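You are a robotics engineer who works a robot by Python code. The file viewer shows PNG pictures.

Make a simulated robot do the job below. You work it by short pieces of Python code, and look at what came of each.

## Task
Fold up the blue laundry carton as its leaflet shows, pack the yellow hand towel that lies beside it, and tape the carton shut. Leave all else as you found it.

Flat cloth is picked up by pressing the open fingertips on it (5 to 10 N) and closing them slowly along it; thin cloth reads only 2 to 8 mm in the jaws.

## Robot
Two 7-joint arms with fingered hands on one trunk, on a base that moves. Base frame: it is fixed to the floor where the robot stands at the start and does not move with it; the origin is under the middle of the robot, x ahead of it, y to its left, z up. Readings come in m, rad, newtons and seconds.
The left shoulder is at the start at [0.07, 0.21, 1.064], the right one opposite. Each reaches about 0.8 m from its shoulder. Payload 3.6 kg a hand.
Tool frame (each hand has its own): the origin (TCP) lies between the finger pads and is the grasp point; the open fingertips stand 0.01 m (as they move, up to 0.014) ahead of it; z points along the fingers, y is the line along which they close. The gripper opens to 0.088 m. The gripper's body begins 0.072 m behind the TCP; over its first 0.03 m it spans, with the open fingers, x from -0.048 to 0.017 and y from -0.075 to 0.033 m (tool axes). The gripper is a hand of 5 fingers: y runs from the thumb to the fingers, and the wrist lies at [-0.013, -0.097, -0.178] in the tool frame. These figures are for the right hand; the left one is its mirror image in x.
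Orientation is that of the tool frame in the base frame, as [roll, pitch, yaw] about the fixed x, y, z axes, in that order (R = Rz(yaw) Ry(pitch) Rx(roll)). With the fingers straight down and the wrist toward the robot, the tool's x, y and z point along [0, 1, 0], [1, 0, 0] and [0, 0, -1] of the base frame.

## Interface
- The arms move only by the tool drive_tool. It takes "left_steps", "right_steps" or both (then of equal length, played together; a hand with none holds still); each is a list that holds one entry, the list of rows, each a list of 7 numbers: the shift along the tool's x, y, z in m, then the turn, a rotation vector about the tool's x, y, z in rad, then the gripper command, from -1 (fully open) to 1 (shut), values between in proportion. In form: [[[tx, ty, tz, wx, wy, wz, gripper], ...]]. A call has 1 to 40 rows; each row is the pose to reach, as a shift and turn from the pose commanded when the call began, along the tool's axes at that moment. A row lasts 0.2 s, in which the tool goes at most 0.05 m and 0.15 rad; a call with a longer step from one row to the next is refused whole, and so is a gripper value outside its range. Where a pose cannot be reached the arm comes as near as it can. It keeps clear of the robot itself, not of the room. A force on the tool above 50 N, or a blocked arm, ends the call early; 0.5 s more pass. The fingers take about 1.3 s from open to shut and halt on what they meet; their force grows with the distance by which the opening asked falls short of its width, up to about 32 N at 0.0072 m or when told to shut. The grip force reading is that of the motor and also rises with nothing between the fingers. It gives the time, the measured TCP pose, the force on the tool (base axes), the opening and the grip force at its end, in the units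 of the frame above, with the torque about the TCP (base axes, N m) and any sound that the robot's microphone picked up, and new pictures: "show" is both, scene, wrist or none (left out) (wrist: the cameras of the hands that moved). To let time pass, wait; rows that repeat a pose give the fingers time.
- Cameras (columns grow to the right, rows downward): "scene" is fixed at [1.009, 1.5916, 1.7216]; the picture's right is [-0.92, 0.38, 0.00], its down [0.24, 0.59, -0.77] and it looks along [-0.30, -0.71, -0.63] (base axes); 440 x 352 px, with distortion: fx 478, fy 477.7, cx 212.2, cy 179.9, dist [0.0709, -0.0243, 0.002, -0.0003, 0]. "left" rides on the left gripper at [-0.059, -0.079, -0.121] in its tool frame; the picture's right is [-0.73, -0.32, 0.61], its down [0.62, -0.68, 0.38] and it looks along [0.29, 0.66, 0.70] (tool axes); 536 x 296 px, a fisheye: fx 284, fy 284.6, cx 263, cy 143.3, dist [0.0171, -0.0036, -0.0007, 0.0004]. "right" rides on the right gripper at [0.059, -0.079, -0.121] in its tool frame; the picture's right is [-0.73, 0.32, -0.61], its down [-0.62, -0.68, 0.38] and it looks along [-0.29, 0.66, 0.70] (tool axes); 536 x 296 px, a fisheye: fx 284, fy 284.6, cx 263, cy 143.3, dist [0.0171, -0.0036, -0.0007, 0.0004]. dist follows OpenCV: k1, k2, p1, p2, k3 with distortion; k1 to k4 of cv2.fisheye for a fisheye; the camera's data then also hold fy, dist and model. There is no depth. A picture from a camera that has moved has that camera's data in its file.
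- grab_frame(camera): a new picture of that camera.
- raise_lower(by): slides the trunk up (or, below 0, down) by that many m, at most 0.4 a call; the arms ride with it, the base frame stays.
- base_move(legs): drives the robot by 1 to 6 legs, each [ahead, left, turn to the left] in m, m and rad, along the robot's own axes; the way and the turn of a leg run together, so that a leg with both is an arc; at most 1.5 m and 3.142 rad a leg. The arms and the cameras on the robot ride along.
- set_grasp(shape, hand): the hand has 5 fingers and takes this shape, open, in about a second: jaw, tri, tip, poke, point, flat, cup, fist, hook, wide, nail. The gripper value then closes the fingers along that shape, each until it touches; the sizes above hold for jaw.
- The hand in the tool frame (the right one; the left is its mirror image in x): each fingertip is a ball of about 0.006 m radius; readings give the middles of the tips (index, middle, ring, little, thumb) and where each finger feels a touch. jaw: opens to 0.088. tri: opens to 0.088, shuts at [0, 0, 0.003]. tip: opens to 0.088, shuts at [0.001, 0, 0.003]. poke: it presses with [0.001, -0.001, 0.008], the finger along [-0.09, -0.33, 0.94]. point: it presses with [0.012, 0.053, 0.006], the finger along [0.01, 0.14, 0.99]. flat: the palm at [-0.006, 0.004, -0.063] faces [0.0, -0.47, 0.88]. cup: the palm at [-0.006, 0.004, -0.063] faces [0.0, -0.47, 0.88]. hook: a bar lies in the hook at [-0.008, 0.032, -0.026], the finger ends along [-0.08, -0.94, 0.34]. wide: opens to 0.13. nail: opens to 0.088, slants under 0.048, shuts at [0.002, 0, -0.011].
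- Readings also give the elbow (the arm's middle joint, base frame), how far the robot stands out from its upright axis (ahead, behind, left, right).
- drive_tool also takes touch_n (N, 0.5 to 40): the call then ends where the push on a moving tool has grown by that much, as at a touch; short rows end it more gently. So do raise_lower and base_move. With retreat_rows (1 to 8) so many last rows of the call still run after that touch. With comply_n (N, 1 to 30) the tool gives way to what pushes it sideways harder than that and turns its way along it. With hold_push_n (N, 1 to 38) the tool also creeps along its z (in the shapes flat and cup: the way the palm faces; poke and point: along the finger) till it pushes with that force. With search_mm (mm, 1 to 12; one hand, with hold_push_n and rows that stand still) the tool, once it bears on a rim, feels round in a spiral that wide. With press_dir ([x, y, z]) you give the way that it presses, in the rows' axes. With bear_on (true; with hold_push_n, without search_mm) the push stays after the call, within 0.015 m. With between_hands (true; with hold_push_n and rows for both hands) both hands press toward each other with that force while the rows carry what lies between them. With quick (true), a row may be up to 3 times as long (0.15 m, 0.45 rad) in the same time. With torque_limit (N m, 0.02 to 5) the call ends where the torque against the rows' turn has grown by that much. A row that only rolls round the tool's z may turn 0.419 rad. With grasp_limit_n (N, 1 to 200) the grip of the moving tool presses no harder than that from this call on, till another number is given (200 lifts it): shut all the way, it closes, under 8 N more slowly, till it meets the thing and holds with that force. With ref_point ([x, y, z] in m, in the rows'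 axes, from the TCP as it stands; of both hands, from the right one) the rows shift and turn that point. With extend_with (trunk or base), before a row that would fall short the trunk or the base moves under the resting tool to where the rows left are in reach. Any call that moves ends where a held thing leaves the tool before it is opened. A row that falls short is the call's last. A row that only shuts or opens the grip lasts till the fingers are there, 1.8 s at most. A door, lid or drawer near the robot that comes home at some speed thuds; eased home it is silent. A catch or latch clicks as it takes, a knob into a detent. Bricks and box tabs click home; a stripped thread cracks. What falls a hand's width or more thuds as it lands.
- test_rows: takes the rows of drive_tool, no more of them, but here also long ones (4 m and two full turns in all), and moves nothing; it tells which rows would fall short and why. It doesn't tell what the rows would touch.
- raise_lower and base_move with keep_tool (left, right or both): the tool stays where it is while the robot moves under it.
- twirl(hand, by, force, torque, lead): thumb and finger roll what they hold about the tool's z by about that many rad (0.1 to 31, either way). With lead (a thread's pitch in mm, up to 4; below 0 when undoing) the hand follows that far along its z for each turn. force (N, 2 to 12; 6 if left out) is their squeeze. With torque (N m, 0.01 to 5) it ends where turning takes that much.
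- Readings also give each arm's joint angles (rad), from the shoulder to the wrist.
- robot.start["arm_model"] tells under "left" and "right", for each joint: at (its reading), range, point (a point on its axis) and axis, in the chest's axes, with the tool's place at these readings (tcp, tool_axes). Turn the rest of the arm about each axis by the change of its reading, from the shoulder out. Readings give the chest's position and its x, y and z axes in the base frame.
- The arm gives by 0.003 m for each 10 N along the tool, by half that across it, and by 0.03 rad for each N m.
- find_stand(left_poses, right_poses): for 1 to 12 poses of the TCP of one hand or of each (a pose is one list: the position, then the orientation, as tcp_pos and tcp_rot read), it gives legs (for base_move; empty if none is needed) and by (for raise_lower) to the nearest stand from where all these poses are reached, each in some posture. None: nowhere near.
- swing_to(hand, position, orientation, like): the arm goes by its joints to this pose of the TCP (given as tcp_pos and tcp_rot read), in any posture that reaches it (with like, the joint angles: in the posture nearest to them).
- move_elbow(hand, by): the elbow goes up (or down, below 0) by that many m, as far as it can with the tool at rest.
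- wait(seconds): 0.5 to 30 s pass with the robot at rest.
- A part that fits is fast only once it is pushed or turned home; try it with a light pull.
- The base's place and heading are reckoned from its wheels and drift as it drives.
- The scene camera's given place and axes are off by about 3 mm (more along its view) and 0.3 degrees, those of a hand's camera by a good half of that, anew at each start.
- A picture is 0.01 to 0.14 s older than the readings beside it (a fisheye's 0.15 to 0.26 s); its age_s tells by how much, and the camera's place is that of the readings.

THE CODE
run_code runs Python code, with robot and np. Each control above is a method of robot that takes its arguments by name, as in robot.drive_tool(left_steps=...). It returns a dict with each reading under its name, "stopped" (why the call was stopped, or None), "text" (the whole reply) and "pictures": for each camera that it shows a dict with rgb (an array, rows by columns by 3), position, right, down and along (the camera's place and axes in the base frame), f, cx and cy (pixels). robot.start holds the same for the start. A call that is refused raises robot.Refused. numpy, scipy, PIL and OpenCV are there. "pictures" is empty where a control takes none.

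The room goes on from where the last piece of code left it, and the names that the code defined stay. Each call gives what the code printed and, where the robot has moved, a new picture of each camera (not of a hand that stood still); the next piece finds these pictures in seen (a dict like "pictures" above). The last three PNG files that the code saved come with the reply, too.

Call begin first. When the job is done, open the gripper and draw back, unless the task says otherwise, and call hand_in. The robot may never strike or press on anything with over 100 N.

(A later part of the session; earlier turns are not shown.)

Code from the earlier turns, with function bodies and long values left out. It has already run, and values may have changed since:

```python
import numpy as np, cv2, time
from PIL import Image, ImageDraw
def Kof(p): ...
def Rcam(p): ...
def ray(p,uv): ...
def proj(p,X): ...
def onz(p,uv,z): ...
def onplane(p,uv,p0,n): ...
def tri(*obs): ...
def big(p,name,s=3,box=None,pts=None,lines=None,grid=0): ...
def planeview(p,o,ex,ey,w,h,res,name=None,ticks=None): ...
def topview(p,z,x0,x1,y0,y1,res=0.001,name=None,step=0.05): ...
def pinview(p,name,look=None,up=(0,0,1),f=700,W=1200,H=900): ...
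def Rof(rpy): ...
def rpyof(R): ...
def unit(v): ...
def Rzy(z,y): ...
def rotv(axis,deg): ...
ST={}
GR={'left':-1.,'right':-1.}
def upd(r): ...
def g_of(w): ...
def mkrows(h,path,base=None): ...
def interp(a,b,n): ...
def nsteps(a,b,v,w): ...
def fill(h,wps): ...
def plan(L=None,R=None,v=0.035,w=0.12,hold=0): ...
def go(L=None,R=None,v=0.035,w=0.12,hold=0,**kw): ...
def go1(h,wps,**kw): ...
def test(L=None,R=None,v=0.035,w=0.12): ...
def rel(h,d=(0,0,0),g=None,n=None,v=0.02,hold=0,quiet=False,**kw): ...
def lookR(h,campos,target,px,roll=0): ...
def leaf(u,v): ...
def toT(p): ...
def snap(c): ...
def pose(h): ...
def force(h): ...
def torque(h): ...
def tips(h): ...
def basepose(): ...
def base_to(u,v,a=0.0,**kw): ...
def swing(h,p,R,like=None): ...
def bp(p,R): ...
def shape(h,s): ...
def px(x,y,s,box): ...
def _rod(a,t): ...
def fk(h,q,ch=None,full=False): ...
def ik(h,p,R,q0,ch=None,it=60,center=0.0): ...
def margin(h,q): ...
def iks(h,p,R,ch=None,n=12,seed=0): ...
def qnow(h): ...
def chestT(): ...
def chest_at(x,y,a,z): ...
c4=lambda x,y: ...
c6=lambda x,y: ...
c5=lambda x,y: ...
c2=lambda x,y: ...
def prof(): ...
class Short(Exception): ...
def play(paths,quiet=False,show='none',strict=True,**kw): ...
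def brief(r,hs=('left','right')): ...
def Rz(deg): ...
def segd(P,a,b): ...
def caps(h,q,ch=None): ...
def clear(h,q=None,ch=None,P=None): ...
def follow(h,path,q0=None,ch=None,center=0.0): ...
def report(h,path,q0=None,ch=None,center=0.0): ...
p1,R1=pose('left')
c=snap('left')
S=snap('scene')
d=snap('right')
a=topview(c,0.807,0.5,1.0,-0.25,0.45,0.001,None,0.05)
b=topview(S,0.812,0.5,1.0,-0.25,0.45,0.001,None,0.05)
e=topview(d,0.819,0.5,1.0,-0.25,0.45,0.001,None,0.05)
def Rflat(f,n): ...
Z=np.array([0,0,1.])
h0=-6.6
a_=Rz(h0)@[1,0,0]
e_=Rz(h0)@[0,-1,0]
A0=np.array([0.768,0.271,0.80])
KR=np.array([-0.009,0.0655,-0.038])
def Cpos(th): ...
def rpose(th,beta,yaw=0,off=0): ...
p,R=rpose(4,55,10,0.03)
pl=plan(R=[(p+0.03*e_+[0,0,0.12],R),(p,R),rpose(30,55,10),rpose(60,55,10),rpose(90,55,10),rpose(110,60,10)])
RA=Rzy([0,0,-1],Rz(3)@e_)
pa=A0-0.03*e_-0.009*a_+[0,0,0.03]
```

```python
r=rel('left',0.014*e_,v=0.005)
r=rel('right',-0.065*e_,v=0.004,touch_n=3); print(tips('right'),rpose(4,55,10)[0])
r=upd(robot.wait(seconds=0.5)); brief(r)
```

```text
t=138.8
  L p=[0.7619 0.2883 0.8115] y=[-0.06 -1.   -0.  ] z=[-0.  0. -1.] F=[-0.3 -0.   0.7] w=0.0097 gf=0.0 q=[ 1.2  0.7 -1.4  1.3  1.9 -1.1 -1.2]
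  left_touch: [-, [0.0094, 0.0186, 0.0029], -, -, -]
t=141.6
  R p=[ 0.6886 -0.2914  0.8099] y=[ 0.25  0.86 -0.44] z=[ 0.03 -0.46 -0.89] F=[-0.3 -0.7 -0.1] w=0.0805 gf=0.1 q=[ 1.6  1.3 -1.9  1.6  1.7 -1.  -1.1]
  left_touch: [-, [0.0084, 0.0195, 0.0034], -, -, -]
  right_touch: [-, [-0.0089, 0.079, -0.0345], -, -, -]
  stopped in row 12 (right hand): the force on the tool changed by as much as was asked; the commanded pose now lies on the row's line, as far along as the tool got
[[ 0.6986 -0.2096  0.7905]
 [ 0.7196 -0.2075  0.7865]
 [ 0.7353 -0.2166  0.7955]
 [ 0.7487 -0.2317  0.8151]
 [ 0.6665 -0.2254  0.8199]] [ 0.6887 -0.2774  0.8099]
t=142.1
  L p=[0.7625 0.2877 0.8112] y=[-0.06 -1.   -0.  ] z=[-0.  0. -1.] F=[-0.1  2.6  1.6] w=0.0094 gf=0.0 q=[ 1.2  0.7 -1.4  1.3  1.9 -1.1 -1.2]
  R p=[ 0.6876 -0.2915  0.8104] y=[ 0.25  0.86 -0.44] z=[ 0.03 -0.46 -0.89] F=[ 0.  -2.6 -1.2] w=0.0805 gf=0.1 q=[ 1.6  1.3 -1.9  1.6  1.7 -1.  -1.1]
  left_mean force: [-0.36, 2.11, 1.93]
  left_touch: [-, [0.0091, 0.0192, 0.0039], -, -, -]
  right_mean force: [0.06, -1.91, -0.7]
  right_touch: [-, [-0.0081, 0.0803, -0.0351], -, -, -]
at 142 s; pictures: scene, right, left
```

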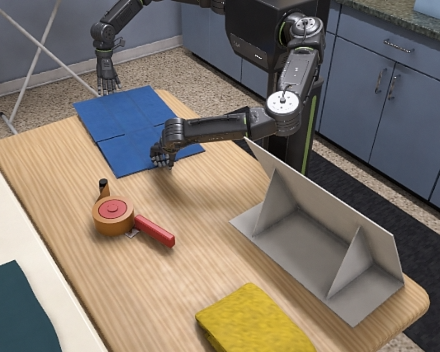

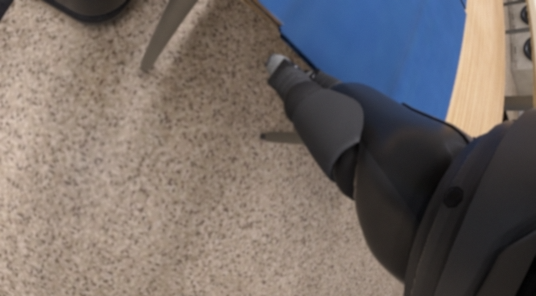

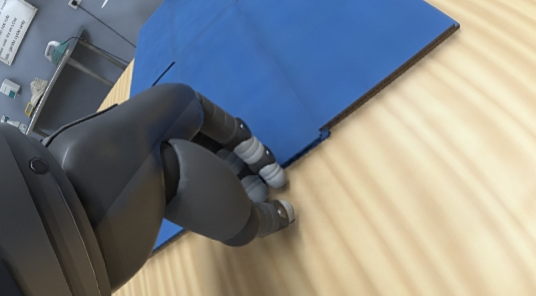

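```python
pR0,RR0=pose('right')
def rp(th,pre=0.002): return pR0+Cpos(th)-Cpos(3)-pre*unit(Cpos(th)-A0)
for ths in ([3,5,7,9],[12,15,18],[22,26,30]):
    r=play({'right':[(rp(t),RR0,-1) for t in ths]+[(rp(ths[-1]),RR0,-1)]*2},quiet=True)
    print(ths[-1],force('left').round(1),force('right').round(1),r.get('right_touch'),r.get('left_touch'))
big(snap('scene'),'a.png',4,(40,40,260,220));
```

```text
9 [0.9 3.7 2.8] [ 0.3 -5.  -0.9] [None, [-0.0087, 0.0795, -0.0351], None, None, None] [[-0.0043, 0.0169, 0.0048], [0.0085, 0.0174, 0.0036], None, None, None]
18 [0.6 6.6 4. ] [-0.4 -6.9  0.6] [None, [-0.0085, 0.0793, -0.0357], None, None, None] [[-0.0068, 0.0147, 0.0047], [0.0085, 0.0165, 0.0055], None, None, None]
30 [0.4 3.4 5.3] [-0.4 -1.3 -0.5] [None, [-0.0089, 0.0526, -0.0632], None, None, None] [None, [0.0091, 0.0192, 0.0059], None, None, None]
at 147 s; pictures: scene, right, a.png
```

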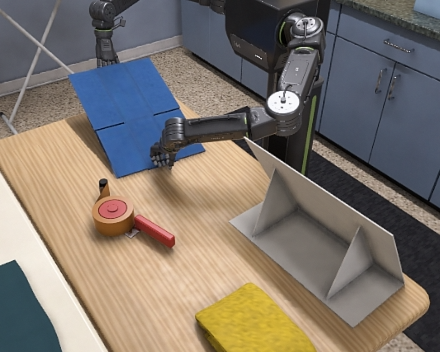

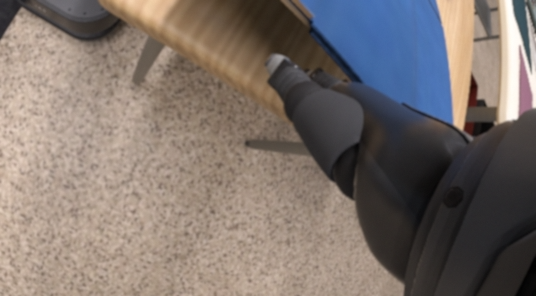

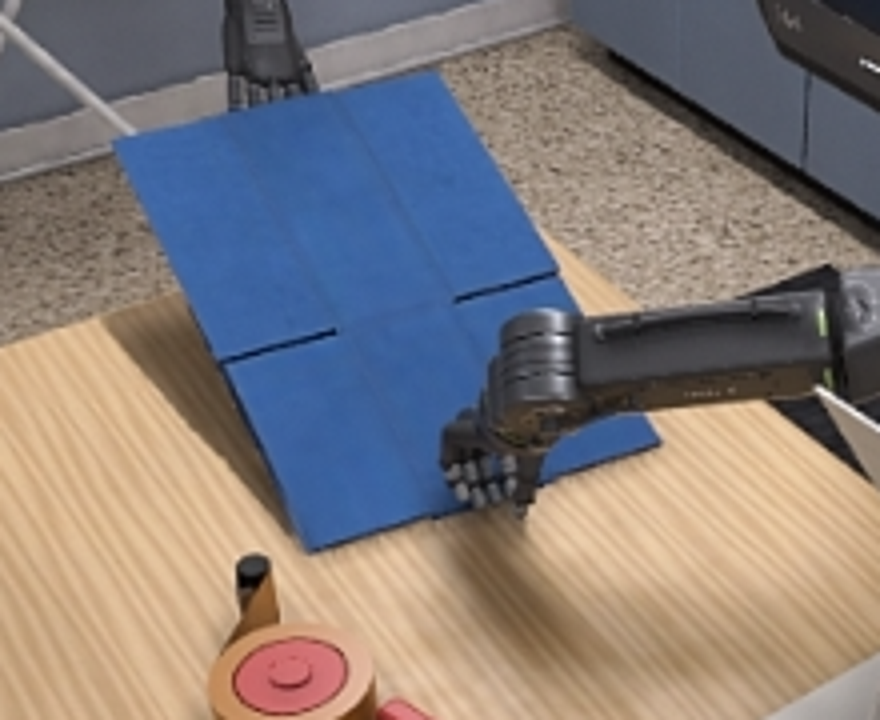

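```python
c=snap('left'); d=snap('right'); S=snap('scene')
big(c,'a.png',3,grid=10); big(d,'b.png',5,(200,0,450,130),grid=10);
pR,RR=pose('right'); print(pR+RR@np.array(ST['right_touch'][1])); pL,RL=pose('left'); print(pL+RL@np.array(ST['left_touch'][1]))
```

```text
[ 0.7107 -0.1884  0.931 ]
[0.7709 0.2691 0.8077]
at 147 s; pictures: a.png, b.png
```

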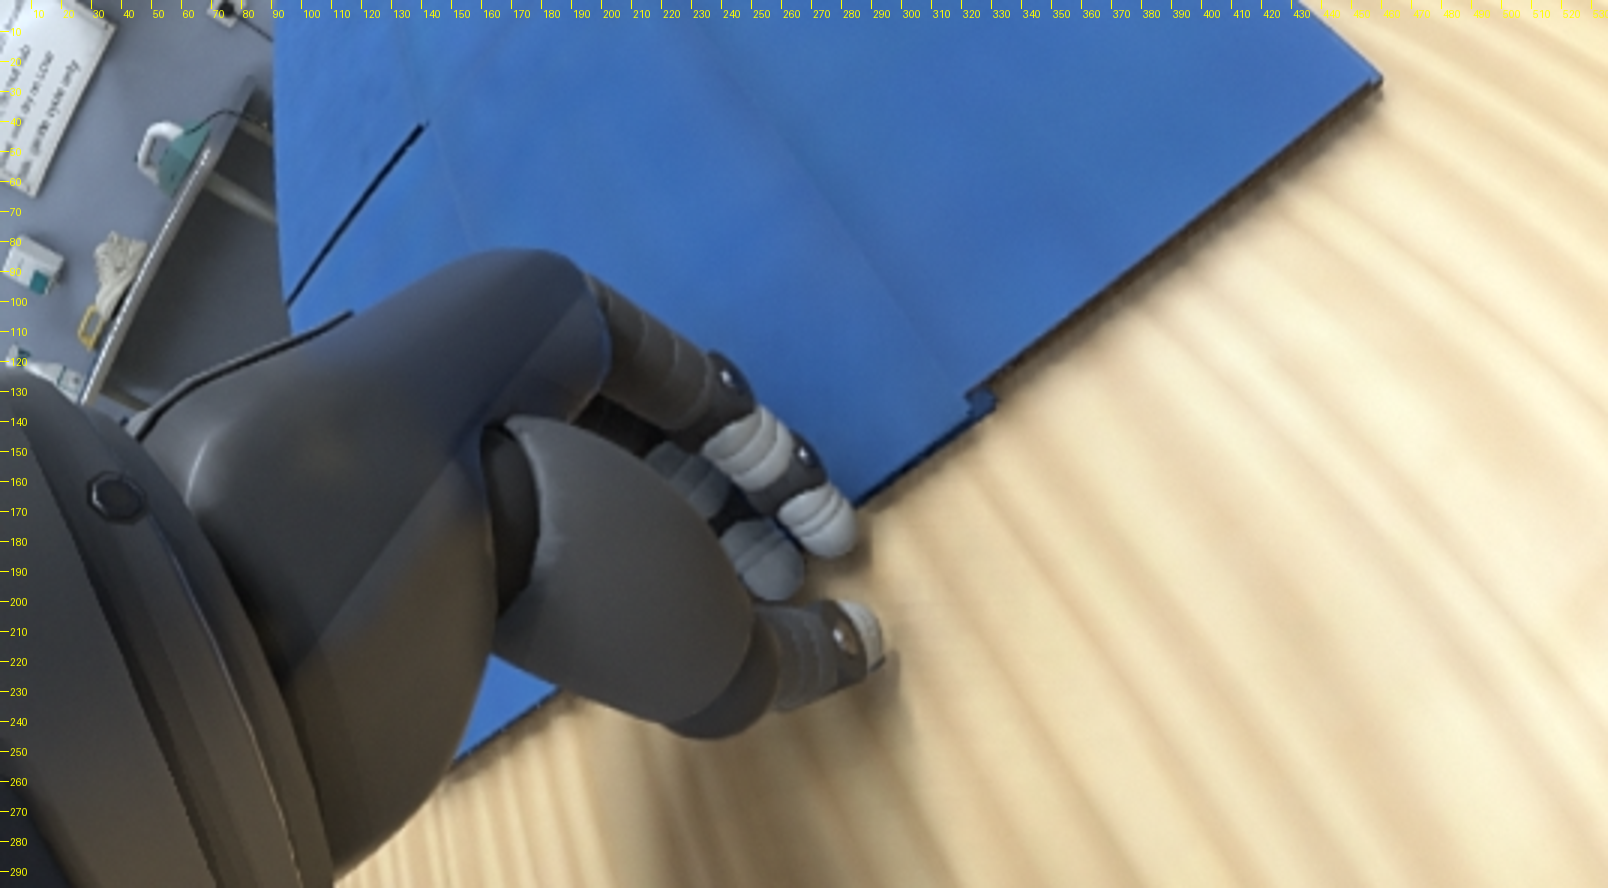

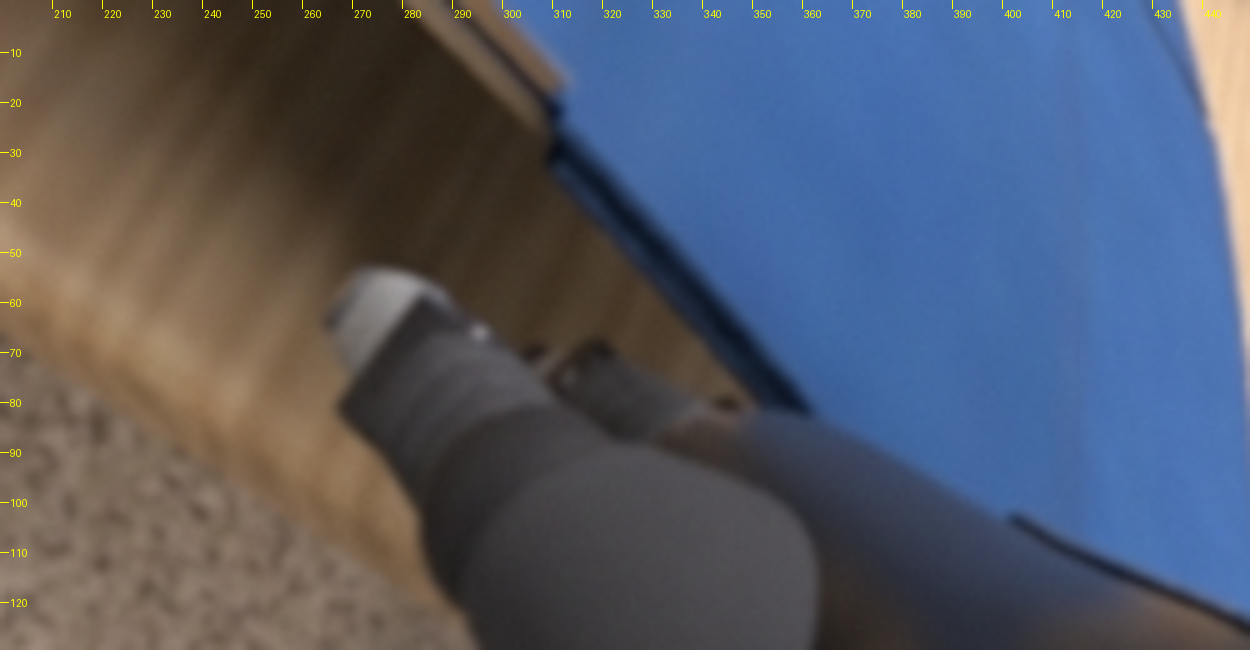

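```python
KR=np.array([-0.009,0.0526,-0.0632])
Cc=pR+RR@KR
path=[]
for k in range(1,11):
    R=rotv(a_,4.2*k)@RR; path.append((Cc-R@KR,R,-1))
print(path[-1][1]@np.array([0,0.882,0.471]))
report('right',path,center=0.3)
print(robot.test_rows(right_steps=[mkrows('right',path)])['text'])
```

```text
[ 0.2773  0.9353 -0.2191]
right maxerr 0.000 0.000 minmargin 0.20 leaf 0.685 qend [ 0.53  1.25 -0.65  1.42  2.23 -1.21 -1.52]
every row is in reach
right fingertips at the last pose, as now bent (base frame): [[0.719, 0.015, 0.899], [0.738, 0.024, 0.902], [0.756, 0.015, 0.899], [0.774, -0.007, 0.906], [0.692, -0.021, 0.906]]
at 147 s; pictures: scene
```

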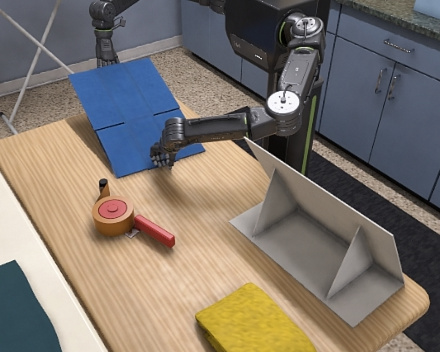

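```python
path=[]
for k in range(1,11):
    R=rotv(a_,-4.2*k)@RR; path.append((Cc-R@KR-0.0002*k*e_,R,-1))
print(path[-1][1]@np.array([0,0.882,0.471]))
report('right',path,center=0.3)
t=robot.test_rows(right_steps=[mkrows('right',path)])['text']; print(t)
```

```text
[ 0.1533 -0.136  -0.9787]
right maxerr 0.009 0.025 minmargin 0.03 leaf 0.661 qend [ 2.22  0.88 -2.54  1.86  1.37 -1.38 -0.56]
every row is in reach
right fingertips at the last pose, as now bent (base frame): [[0.726, -0.052, 0.888], [0.746, -0.045, 0.882], [0.763, -0.048, 0.892], [0.778, -0.042, 0.916], [0.696, -0.051, 0.922]]
at 147 s; pictures: scene
```

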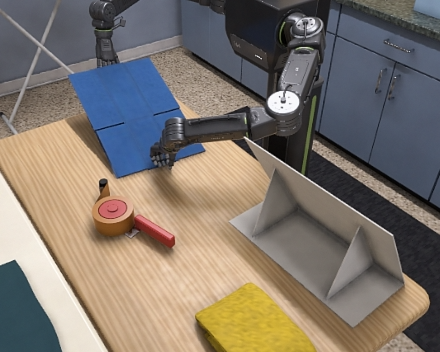

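```python
r=upd(robot.raise_lower(by=0.06,keep_tool='both')); brief(r)
pR,RR=pose('right'); Cc=pR+RR@KR
path=[]
for k in range(1,10):
    R=rotv(a_,-4.0*k)@RR; path.append((Cc-R@KR-0.0003*k*e_,R,-1))
r=play({'right':path},touch_n=12)
def touch(h):
    p,R=pose(h); return [None if t is None else (p+R@np.array(t)).round(3).tolist() for t in ST.get(h+'_touch',[])]
_upd=upd
def upd(r):
    for k in list(ST):
        if k.endswith('_touch') or k.endswith('mean force'): del ST[k]
    return _upd(r)
print(touch('right'),touch('left'),force('left'))
```

```text
t=149.1
  L p=[0.7628 0.2884 0.8126] y=[-0.06 -1.    0.  ] z=[ 0. -0. -1.] F=[0.2 1.6 5.6] w=0.0085 gf=0.1 q=[ 1.1  0.6 -1.4  1.2  1.9 -1.  -1.3]
  R p=[ 0.6909 -0.2607  0.8989] y=[ 0.24  0.86 -0.44] z=[ 0.03 -0.46 -0.89] F=[-0.4  0.7 -0.7] w=0.0805 gf=0.0 q=[ 1.6  1.3 -1.9  1.7  1.6 -1.1 -1. ]
  left_touch: [-, [0.0083, 0.0189, 0.0053], -, -, -]
  right_touch: [[0.009, 0.0506, -0.0574], -, -, -, -]
t=151.8
  R p=[ 0.6904 -0.2636  0.9485] y=[ 0.2   0.44 -0.88] z=[-0.02 -0.89 -0.45] F=[ 0.4  0.2 -0.1] w=0.0000 gf=0.1 q=[ 1.9  1.  -2.2  1.9  1.2 -1.4 -0.6]
  left_touch: [-, [0.0088, 0.02, 0.0038], -, -, -]
[[0.693, -0.189, 0.928], None, None, None, None] [None, [0.77, 0.269, 0.807], None, None, None] [1.1838 0.242  1.6   ]
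at 152 s; pictures: scene, right
```

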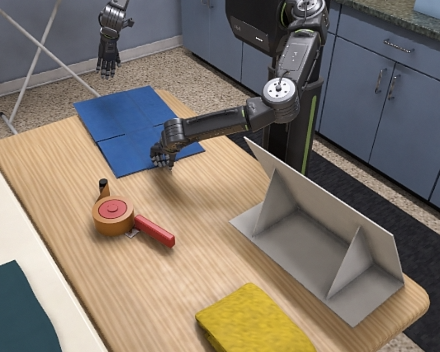

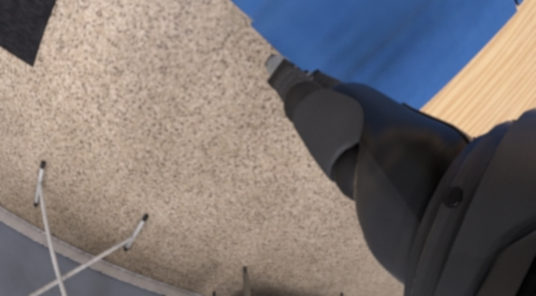

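```python
KR=np.array([-0.009,0.064,-0.049])
p,R=rpose(3,80,6,0.0)
pR,RR=pose('right')
r=go(R=[(pR+0.05*e_,RR),(p+0.035*e_,R)]); print(tips('right'))
r=rel('right',-0.05*e_,v=0.004,touch_n=5)
r=upd(robot.wait(seconds=0.5)); brief(r); print(touch('right'),touch('left'))
```

```text
t=153.6
  R p=[ 0.6871 -0.3163  0.8307] y=[ 0.16  0.6  -0.78] z=[-0.04 -0.79 -0.61] F=[-0.1 -0.3 -0.7] w=0.0000 gf=0.1 q=[ 1.6  1.1 -2.1  1.6  1.3 -1.1 -0.8]
  left_touch: [-, [0.009, 0.02, 0.0038], -, -, -]
[[ 0.6912 -0.2497  0.7791]
 [ 0.7097 -0.2528  0.7723]
 [ 0.7279 -0.2535  0.7808]
 [ 0.7445 -0.2599  0.8039]
 [ 0.663  -0.2521  0.8152]]
t=156.7
  R p=[ 0.6925 -0.2771  0.8314] y=[ 0.16  0.6  -0.78] z=[-0.04 -0.79 -0.61] F=[-0.3 -1.3 -0.4] w=0.0000 gf=0.0 q=[ 1.5  1.  -2.1  1.6  1.2 -1.1 -0.7]
  left_touch: [[-0.0079, 0.0149, 0.0045], [0.0092, 0.016, 0.0053], -, -, -]
  right_touch: [[0.0096, 0.0588, -0.0504], -, -, -, -]
  stopped in row 13 (right hand): the force on the tool changed by as much as was asked; the commanded pose now lies on the row's line, as far along as the tool got
t=157.2
  L p=[0.7615 0.2896 0.8124] y=[-0.06 -1.   -0.  ] z=[ 0.  0. -1.] F=[-0.4  4.   3.9] w=0.0090 gf=0.0 q=[ 1.1  0.6 -1.4  1.2  1.9 -1.  -1.3]
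  R p=[ 0.6924 -0.2791  0.8295] y=[ 0.16  0.6  -0.78] z=[-0.04 -0.79 -0.61] F=[-0.6 -4.9  0. ] w=0.0807 gf=0.0 q=[ 1.5  1.  -2.1  1.6  1.2 -1.1 -0.7]
  left_mean force: [-0.33, 3.46, 3.59]
  left_touch: [[-0.0079, 0.0147, 0.0056], [0.0084, 0.0166, 0.0066], -, -, -]
  right_mean force: [0.08, -2.81, -0.35]
  right_touch: [[0.0098, 0.0598, -0.0509], -, -, -, -]
[[0.694, -0.202, 0.813], None, None, None, None] [[0.753, 0.275, 0.807], [0.769, 0.273, 0.806], None, None, None]
at 157 s; pictures: scene, right
```

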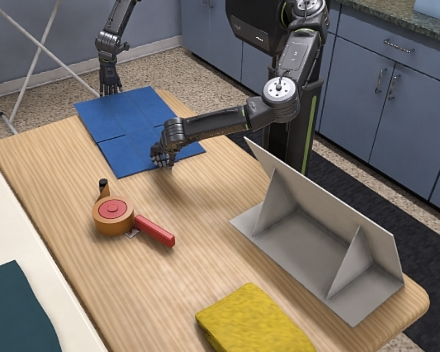

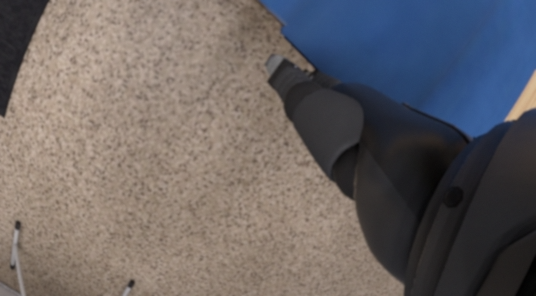

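```python
def drel(h,d,n=1,hold=2,**kw):
    """shift from the commanded pose, table axes"""
    R=pose(h)[1]; d=R.T@np.array(d,float)
    rows=[[*map(float,d*i/n),0,0,0,GR[h]] for i in range(1,n+1)]; rows+=[rows[-1]]*hold
    return upd(robot.drive_tool(**{h+'_steps':[rows]},show='none',**kw))
r=drel('left',[0,0,-0.002])
def rep():
    tr=[t for t in touch('right') if t]; tl=[t for t in touch('left') if t]
    print(pose('right')[0],'FL',force('left').round(1),'FR',force('right').round(1),tr,tl,ST['stopped'])
rep()
for i in range(6):
    r=drel('right',-0.0025*e_+(0.008 if 0<i<5 else 0)*Z,n=2); rep()
    if np.linalg.norm(force('right'))>22: break
```

```text
[ 0.6923 -0.279   0.8295] FL [0.2 3.  7.3] FR [-0.1 -3.5  0. ] [[0.694, -0.202, 0.813]] [[0.753, 0.275, 0.806], [0.77, 0.273, 0.806]] None
[ 0.6918 -0.2767  0.8312] FL [-1.   5.1  6.3] FR [-1.4 -7.8 -0.5] [[0.693, -0.201, 0.814]] [[0.752, 0.275, 0.807], [0.77, 0.271, 0.807]] None
[ 0.6918 -0.2751  0.8385] FL [1.4 5.1 7.4] FR [-1.  -7.6 -1.3] [[0.693, -0.2, 0.821]] [[0.751, 0.274, 0.806], [0.769, 0.272, 0.806]] None
[ 0.6913 -0.2753  0.8456] FL [0.5 9.6 8.2] FR [ -1.7 -12.    0.9] [[0.692, -0.198, 0.828]] [[0.754, 0.276, 0.808], [0.772, 0.274, 0.809]] None
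[ 0.6921 -0.2737  0.8552] FL [2.2 9.7 8.5] FR [ -1.5 -13.3   1.1] [[0.695, -0.197, 0.837]] [[0.754, 0.277, 0.808], [0.771, 0.274, 0.808]] None
[ 0.6922 -0.2731  0.8618] FL [ 1.  11.   8.7] FR [ -1.6 -14.8   1.5] [[0.694, -0.197, 0.843]] [[0.752, 0.279, 0.807], [0.77, 0.276, 0.807]] None
[ 0.6918 -0.27    0.8617] FL [ 2.  12.7  9.5] FR [ -2.9 -18.2   1.5] [[0.693, -0.194, 0.845]] [[0.756, 0.28, 0.807], [0.77, 0.278, 0.807]] None
at 166 s; pictures: scene, right
```

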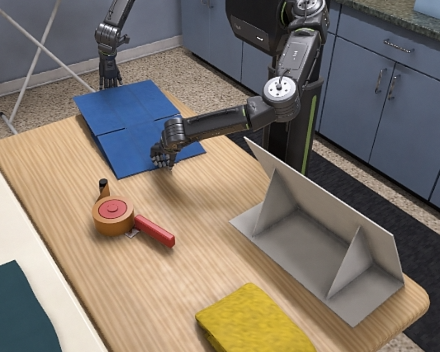

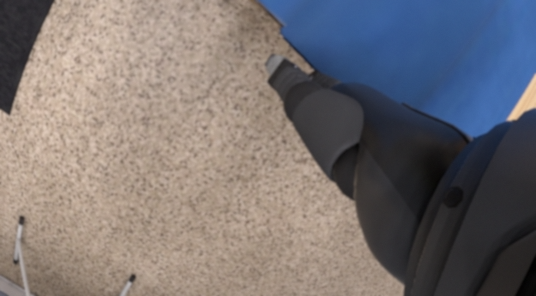

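```python
Sa=snap('scene')
for i in range(6):
    r=drel('right',-0.0025*e_+0.002*Z,n=2); rep()
    if np.linalg.norm(force('right'))>28: break
Sb=snap('scene')
Image.fromarray(np.hstack([np.array(big(x,None,5,(60,60,215,190))) for x in (Sa,Sb)])).save('a.png')
```

```text
[ 0.6906 -0.2686  0.8645] FL [ 0.4 15.   9.2] FR [ -1.7 -19.1   2.1] [[0.692, -0.192, 0.846]] [[0.756, 0.28, 0.807], [0.77, 0.276, 0.807]] None
[ 0.6938 -0.266   0.8677] FL [ 2.  17.5 10.2] FR [ -3.2 -19.7   1.9] [[0.695, -0.192, 0.843], [0.732, -0.198, 0.843]] [[0.754, 0.279, 0.807], [0.768, 0.278, 0.806]] None
[ 0.6917 -0.2659  0.8687] FL [ 3.  20.6 11.2] FR [ -4.  -28.    5.1] [[0.695, -0.188, 0.851]] [[0.755, 0.281, 0.806], [0.769, 0.279, 0.806]] None
at 171 s; pictures: scene, right, a.png
```

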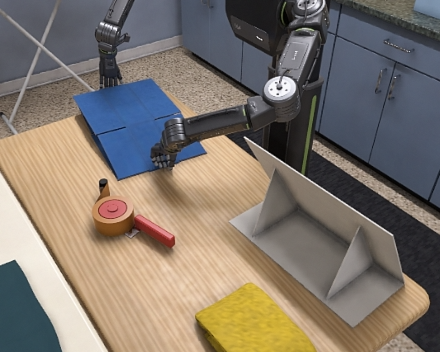

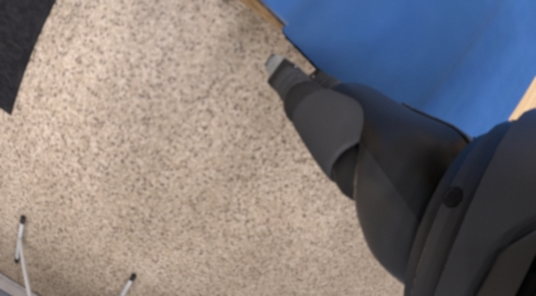

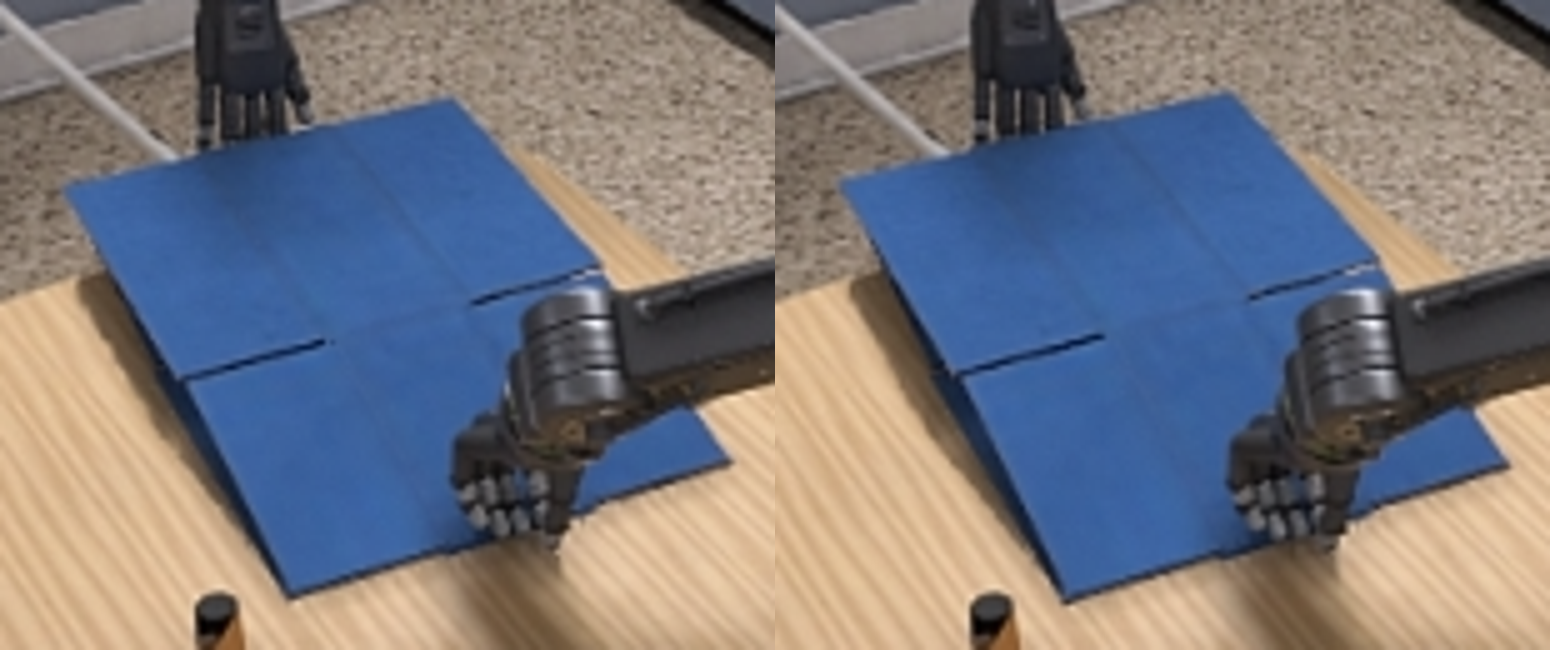

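```python
pR,RR=pose('right'); Cn=np.array([0.695,-0.188,0.851]); A0=np.array([0.768,0.272,0.80])
def dC(th):
    d=Cpos(th)-Cn; return d-a_*(d@a_)+0.004*Z
for ths in ([16,19,22],[25,28,31],[35,40,45]):
    r=play({'right':[(pR+dC(t)-(0.006*max(0,(28-t))/12)*e_,RR,-1) for t in ths+[ths[-1]]*2]},quiet=True); print(ths[-1],end=' '); rep()
big(snap('scene'),'a.png',4,(40,40,260,220));
```

```text
22 [ 0.6939 -0.2575  0.9001] FL [ 2.2 22.3 12. ] FR [ -1.9 -15.4   4. ] [[0.696, -0.179, 0.879], [0.715, -0.182, 0.88]] [[0.756, 0.28, 0.806], [0.771, 0.279, 0.807]] None
31 [ 0.6934 -0.2525  0.9273] FL [ 1.8 12.4 11.8] FR [-1.8 -9.8  3.8] [[0.715, -0.175, 0.906]] [[0.756, 0.277, 0.807], [0.771, 0.274, 0.807]] None
45 [ 0.6961 -0.2184  0.9658] FL [ 1.6  9.8 14.7] FR [-0.8 -5.5  1.2] [[0.717, -0.141, 0.95]] [[0.757, 0.274, 0.806], [0.771, 0.264, 0.816]] None
at 176 s; pictures: scene, right, left, a.png
```

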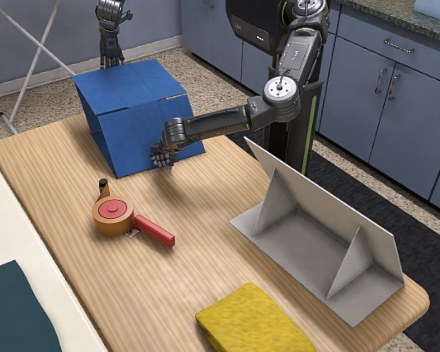

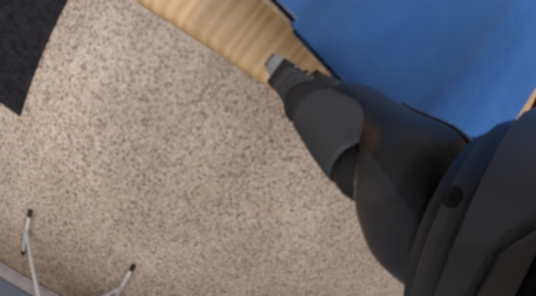

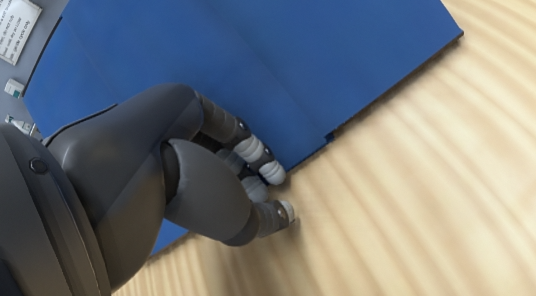

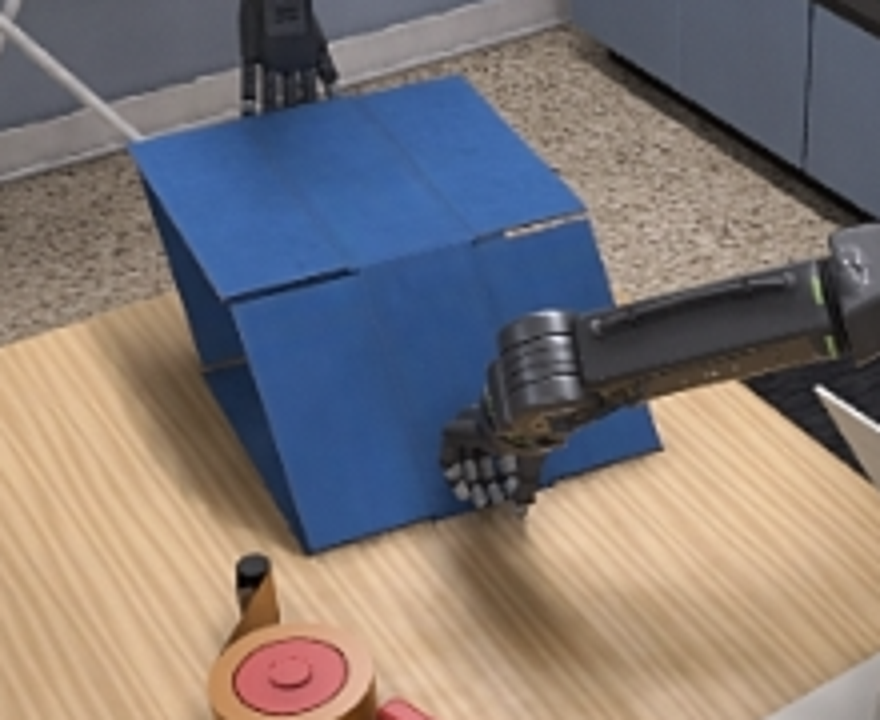

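```python
r=drel('left',[0,0,0.002])
r=play({'right':[(pR+dC(t),RR,-1) for t in [49,53,57,61,61,61]]},quiet=True); rep()
for t in (55,49,43,37,31):
    r=play({'right':[(pR+dC(t),RR,-1)]*3},quiet=True); print(t,end=' '); rep()
    if not any(touch('right')): break
big(snap('scene'),'a.png',4,(40,40,260,220));
```

```text
[ 0.7016 -0.1788  0.9994] FL [0.7 5.1 5.4] FR [-0.5 -3.2  0.7] [[0.723, -0.101, 0.987]] [[0.769, 0.246, 0.839]] None
55 [ 0.7008 -0.1937  0.9862] FL [-0.3  1.1  0.6] FR [-0.3 -1.6  0.2] [[0.72, -0.116, 0.977]] [[0.768, 0.247, 0.834]] None
49 [ 0.698  -0.2135  0.9737] FL [ 0.1 -0.1  0.2] FR [-0.6 -0.3  0.5] [[0.717, -0.137, 0.961]] [[0.768, 0.26, 0.812]] None
43 [ 0.6953 -0.2269  0.9602] FL [-0.2  0.7  0.6] FR [ 0.3 -1.4 -0.7] [[0.716, -0.151, 0.951]] [[0.768, 0.26, 0.811]] None
37 [ 0.6958 -0.239   0.9445] FL [-0.6  2.   0.9] FR [ 0.5 -2.9  0.4] [[0.715, -0.161, 0.937]] [[0.769, 0.261, 0.811]] None
31 [ 0.6948 -0.2519  0.9255] FL [0.6 2.  1. ] FR [ 0.2 -0.1 -0.4] [[0.715, -0.175, 0.919]] [[0.769, 0.261, 0.81]] None
at 183 s; pictures: scene, right, left, a.png
```

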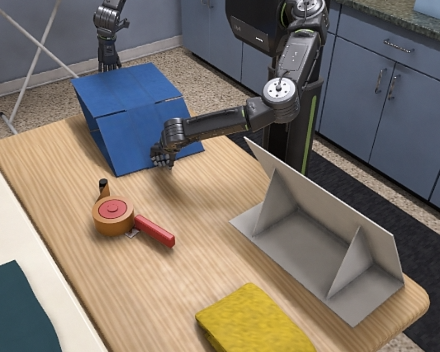

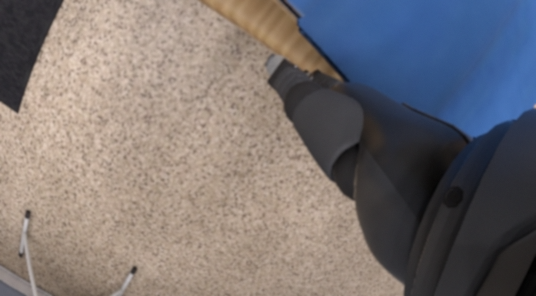

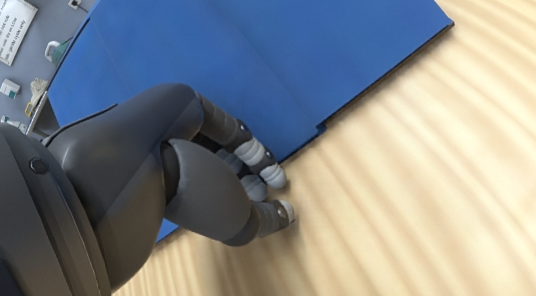

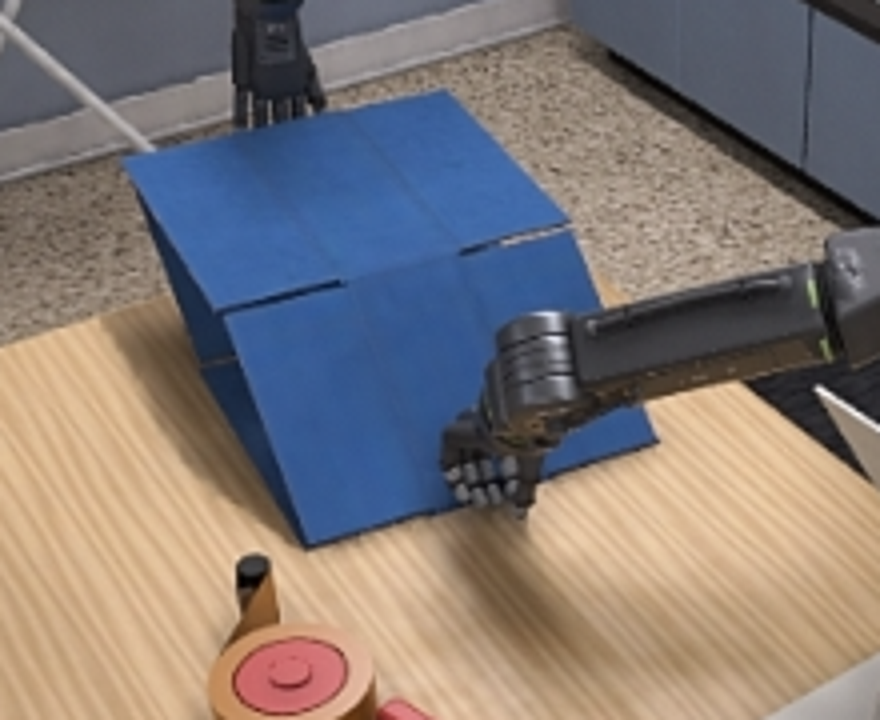

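```python
for t,o in ((28,0.005),(25,0.010),(22,0.018),(18,0.025)):
    r=play({'right':[(pR+dC(t)+o*e_,RR,-1)]*3},quiet=True); print(t,end=' '); rep()
    if not any(touch('right')): break
p,R=pose('right')
r=go(R=[(p+0.04*e_,R)],quiet=True)
S=snap('scene')
def cartonlines(A,h,th,fl=0.15):
    a=Rz(h)@[1,0,0]; e=Rz(h)@[0,-1,0]; t=np.radians(th); w=0.2*(np.cos(t)*e+np.sin(t)*Z)
    V=[A,A+0.28*e,A+0.28*e+w,A+w]; L=[]
    for i in range(4):
        for s in(-fl,-0.05,0.05,fl): L.append((V[i]+s*a,V[(i+1)%4]+s*a))
        L.append((V[i]-fl*a,V[i]+fl*a))
    return L
big(S,'a.png',5,(50,50,250,200),lines=cartonlines(np.array([0.767,0.267,0.80]),-6.6,32));
```

```text
28 [ 0.6903 -0.2623  0.919 ] FL [0.1 0.7 0.5] FR [-0.2 -1.5 -0.4] [[0.711, -0.188, 0.9]] [] None
25 [ 0.6911 -0.2725  0.9085] FL [-1.1  0.1  1.3] FR [ 0.2 -1.3  0.3] [] [] None
at 186 s; pictures: scene, right, a.png
```

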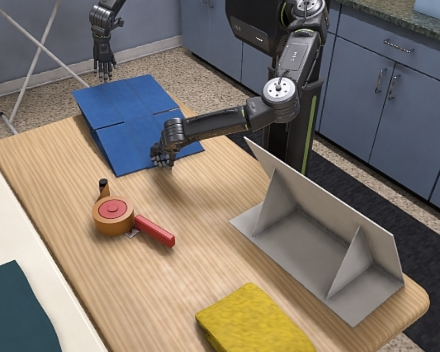

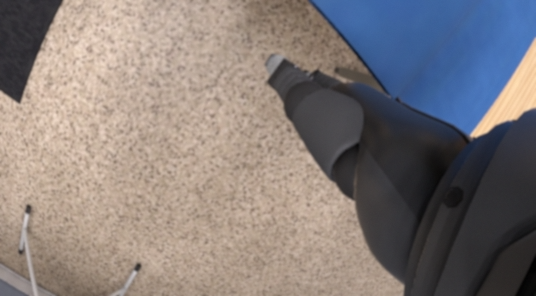

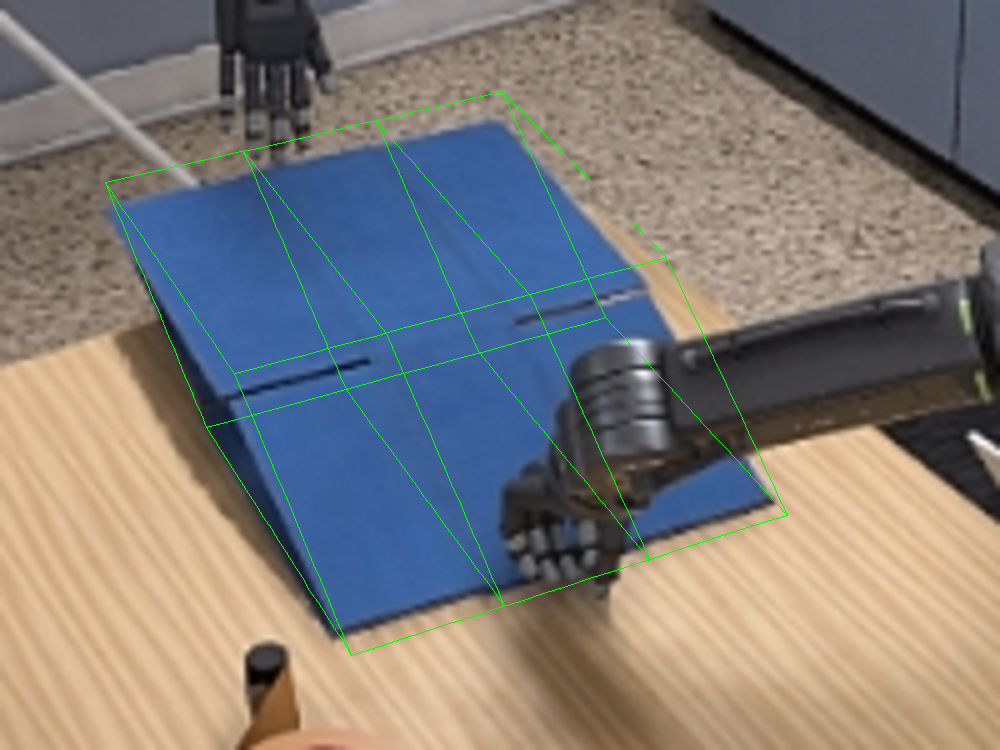

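```python
A0=np.array([0.767,0.264,0.80])
def fork(th,yaw=0,A=None,back=0):
    t=np.radians(th); A=A0 if A is None else A
    C=A+0.28*e_+0.2*(np.cos(t)*e_+np.sin(t)*Z)+0.002*Z
    tz=np.radians(np.interp(th,[20,60,130],[3,30,65]))
    z=-np.cos(tz)*e_-np.sin(tz)*Z; y=-np.sin(tz)*e_+np.cos(tz)*Z
    d=min(0.072,0.044/np.tan(t/2))-back
    R=rotv(y,yaw)@Rzy(z,y)
    off=np.interp(th,[20,60],[0.008,0])
    return C+d*z+off*y,R
for yaw in (0,-15,15):
    print(yaw,fork(20,yaw)[1][:,2])
    pl=plan(R=[(fork(20,yaw,back=0.10)[0]+[0,0,0.05],pose('right')[1]),fork(20,yaw,back=0.10)]+[fork(t,yaw) for t in range(20,131,10)]); report('right',pl['right'],center=0.3)
for yaw in (5,20,35):
    RA=Rz(yaw)@rotv(a_,-30)@Rzy([0,0,-1],e_); print(RA.T[2])
    pl=plan(L=[(pose('left')[0]+[0,0,0.02],RA)]); report('left',pl['left'],center=0.3)
```

```text
0 [ 0.1148  0.992  -0.0523]
right maxerr 0.093 0.394 minmargin 0.03 leaf 0.424 qend [ 0.86  0.62 -0.94  1.56  1.83 -0.95 -0.97]
-15 [ 0.368   0.9285 -0.0506]
right maxerr 0.065 0.276 minmargin 0.03 leaf 0.422 qend [ 0.73  0.67 -0.86  1.77  1.51 -0.77 -0.88]
15 [-0.1462  0.988  -0.0506]
right maxerr 0.123 0.515 minmargin 0.03 leaf 0.425 qend [ 0.99  0.53 -1.05  1.29  2.08 -1.15 -1.04]
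[-0.014  -0.4998 -0.866 ]
left maxerr 0.000 0.000 minmargin 0.15 leaf 0.040 qend [ 0.78  0.57 -0.9   1.    2.15 -1.27 -1.68]
[ 0.1159 -0.4864 -0.866 ]
left maxerr 0.000 0.000 minmargin 0.37 leaf 0.043 qend [ 0.54  0.61 -0.63  1.29  1.93 -1.04 -1.43]
[ 0.2378 -0.4398 -0.866 ]
left maxerr 0.000 0.000 minmargin 0.40 leaf 0.055 qend [ 0.35  0.62 -0.49  1.51  1.69 -0.8  -1.15]
at 186 s; pictures: none, as the robot has not moved
```

```python
b=basepose(); print(b,chestT()[0])
for zc in (1.19,1.10,1.03):
  for yaw in (-15,-25):
    ch=chest_at(b[0],b[1],b[2],zc)
    path=[fork(20,yaw,back=0.10)]+[fork(t,yaw) for t in range(20,131,10)]
    o=follow('right',path,q0=np.array([0.5,0.8,-0.7,1.2,1.6,-0.8,-1.0]),ch=ch,center=0.3)
    print(zc,yaw,[round(x[1],3) for x in o],[round(margin('right',x[0]),2) for x in o],o[0][0].round(2),o[1][0].round(2))
```

```text
[0.2177 0.1549 0.002 ] [0.2504 0.1583 1.1971]
1.19 -15 [np.float64(0.064), np.float64(0.04), np.float64(0.022), np.float64(0.005), np.float64(0.0), np.float64(0.0), np.float64(0.0), np.float64(0.0), np.float64(0.0), np.float64(0.0), np.float64(0.0), np.float64(0.0), np.float64(0.0)] [0.03, 0.03, 0.03, 0.03, 0.03, 0.14, 0.23, 0.32, 0.4, 0.48, 0.54, 0.6, 0.64] [ 0.08  0.7  -0.02  1.12  2.83 -1.38 -1.87] [ 0.17  0.61 -0.19  1.11  2.83 -1.38 -1.99]
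1.19 -25 [np.float64(0.047), np.float64(0.023), np.float64(0.006), np.float64(0.0), np.float64(0.0), np.float64(0.0), np.float64(0.0), np.float64(0.0), np.float64(0.0), np.float64(0.0), np.float64(0.0), np.float64(0.0), np.float64(0.0)] [0.03, 0.03, 0.03, 0.03, 0.13, 0.24, 0.33, 0.42, 0.51, 0.59, 0.63, 0.63, 0.66] [ 0.07  0.65  0.04  1.08  2.83 -1.38 -1.96] [ 0.14  0.55 -0.12  1.07  2.83 -1.38 -2.08]
1.1 -15 [np.float64(0.043), np.float64(0.017), np.float64(0.002), np.float64(0.0), np.float64(0.0), np.float64(0.0), np.float64(0.0), np.float64(0.0), np.float64(0.0), np.float64(0.0), np.float64(0.0), np.float64(0.0), np.float64(0.0)] [0.03, 0.03, 0.03, 0.03, 0.13, 0.22, 0.29, 0.36, 0.42, 0.48, 0.53, 0.57, 0.6] [ 0.11  0.73  0.09  1.23  2.83 -1.38 -1.7 ] [ 0.2   0.64 -0.09  1.23  2.83 -1.38 -1.83]
1.1 -25 [np.float64(0.024), np.float64(0.0), np.float64(0.0), np.float64(0.0), np.float64(0.0), np.float64(0.0), np.float64(0.0), np.float64(0.0), np.float64(0.0), np.float64(0.0), np.float64(0.0), np.float64(0.0), np.float64(0.0)] [0.03, 0.03, 0.05, 0.15, 0.24, 0.32, 0.4, 0.47, 0.54, 0.54, 0.53, 0.54, 0.56] [ 0.1   0.69  0.14  1.19  2.83 -1.38 -1.8 ] [ 0.16  0.55  0.03  1.21  2.76 -1.38 -1.89]
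1.03 -15 [np.float64(0.027), np.float64(0.0), np.float64(0.0), np.float64(0.0), np.float64(0.0), np.float64(0.0), np.float64(0.0), np.float64(0.0), np.float64(0.0), np.float64(0.0), np.float64(0.0), np.float64(0.0), np.float64(0.0)] [0.03, 0.03, 0.03, 0.11, 0.19, 0.26, 0.32, 0.37, 0.42, 0.47, 0.51, 0.54, 0.56] [ 0.17  0.76  0.16  1.28  2.83 -1.38 -1.57] [ 0.26  0.66 -0.01  1.29  2.81 -1.38 -1.68]
1.03 -25 [np.float64(0.007), np.float64(0.0), np.float64(0.0), np.float64(0.0), np.float64(0.0), np.float64(0.0), np.float64(0.0), np.float64(0.0), np.float64(0.0), np.float64(0.0), np.float64(0.0), np.float64(0.0), np.float64(0.0)] [0.03, 0.07, 0.15, 0.22, 0.3, 0.37, 0.43, 0.49, 0.54, 0.52, 0.52, 0.52, 0.54] [ 0.15  0.73  0.2   1.24  2.83 -1.38 -1.68] [ 0.19  0.37  0.37  1.45  2.42 -1.34 -1.52]
at 186 s; pictures: none, as the robot has not moved
```

```python
KP=np.array([-0.008,0.0377,-0.0388])
def palm(th,A=None,back=0,pitch=30):
    t=np.radians(th); A=A0 if A is None else A
    C=A+0.28*e_+0.2*(np.cos(t)*e_+np.sin(t)*Z)+0.002*Z
    dl=np.arctan2(0.2*np.sin(t),0.28+0.2*np.cos(t))-np.radians(np.interp(th,[20,60,100],[8,3,0]))
    n=-np.cos(dl)*e_-np.sin(dl)*Z; dn=np.sin(dl)*e_-np.cos(dl)*Z
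    pt=np.radians(np.interp(th,[20,120],[pitch,15]))
    R=Rflat(np.cos(pt)*a_+np.sin(pt)*dn,n)
    return C-back*n-R@KP,R
pl=plan(R=[(pose('right')[0]+[0,-0.03,0.03],None),(palm(20,back=0.06)[0]+[0,0,0.03],palm(20)[1]),palm(20,back=0.03)]+[palm(t) for t in range(20,131,10)]); o=report('right',pl['right'],center=0.3)
print([round(margin('right',x[0]),2) for x in o])
r=test(R=[(pose('right')[0]+[0,-0.03,0.03],None),(palm(20,back=0.06)[0]+[0,0,0.03],palm(20)[1]),palm(20,back=0.03)]+[palm(t) for t in range(20,131,10)])
```

```text
right maxerr 0.000 0.000 minmargin 0.03 leaf 0.374 qend [ 0.11 -0.06 -0.58  2.03 -0.52 -1.18  1.37]
[0.06, 0.03, 0.04, 0.05, 0.05, 0.06, 0.06, 0.07, 0.08, 0.09, 0.1, 0.12, 0.14, 0.17, 0.2, 0.24, 0.29, 0.35, 0.4, 0.43, 0.43, 0.45, 0.49, 0.52, 0.56, 0.6, 0.64, 0.64, 0.64, 0.64, 0.59, 0.46, 0.35, 0.26, 0.19, 0.16, 0.15, 0.06, 0.08, 0.14, 0.19, 0.23]
40 rows: right hand would fall short: row 33, 34, 35, 36, 37, 38, 39, 40 (row 33: joint 3, 5 at its end (1 is at the shoulder); short by 0.032 m and 0.105 rad; another posture of the arm reaches the last pose; with extend_with the robot looks for a place from which the rows are in reach)
right fingertips at the last pose, as now bent (base frame): [[0.754, 0.283, 0.96], [0.76, 0.269, 0.945], [0.749, 0.256, 0.936], [0.725, 0.244, 0.926], [0.72, 0.303, 0.984]]
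at 186 s; pictures: scene
```

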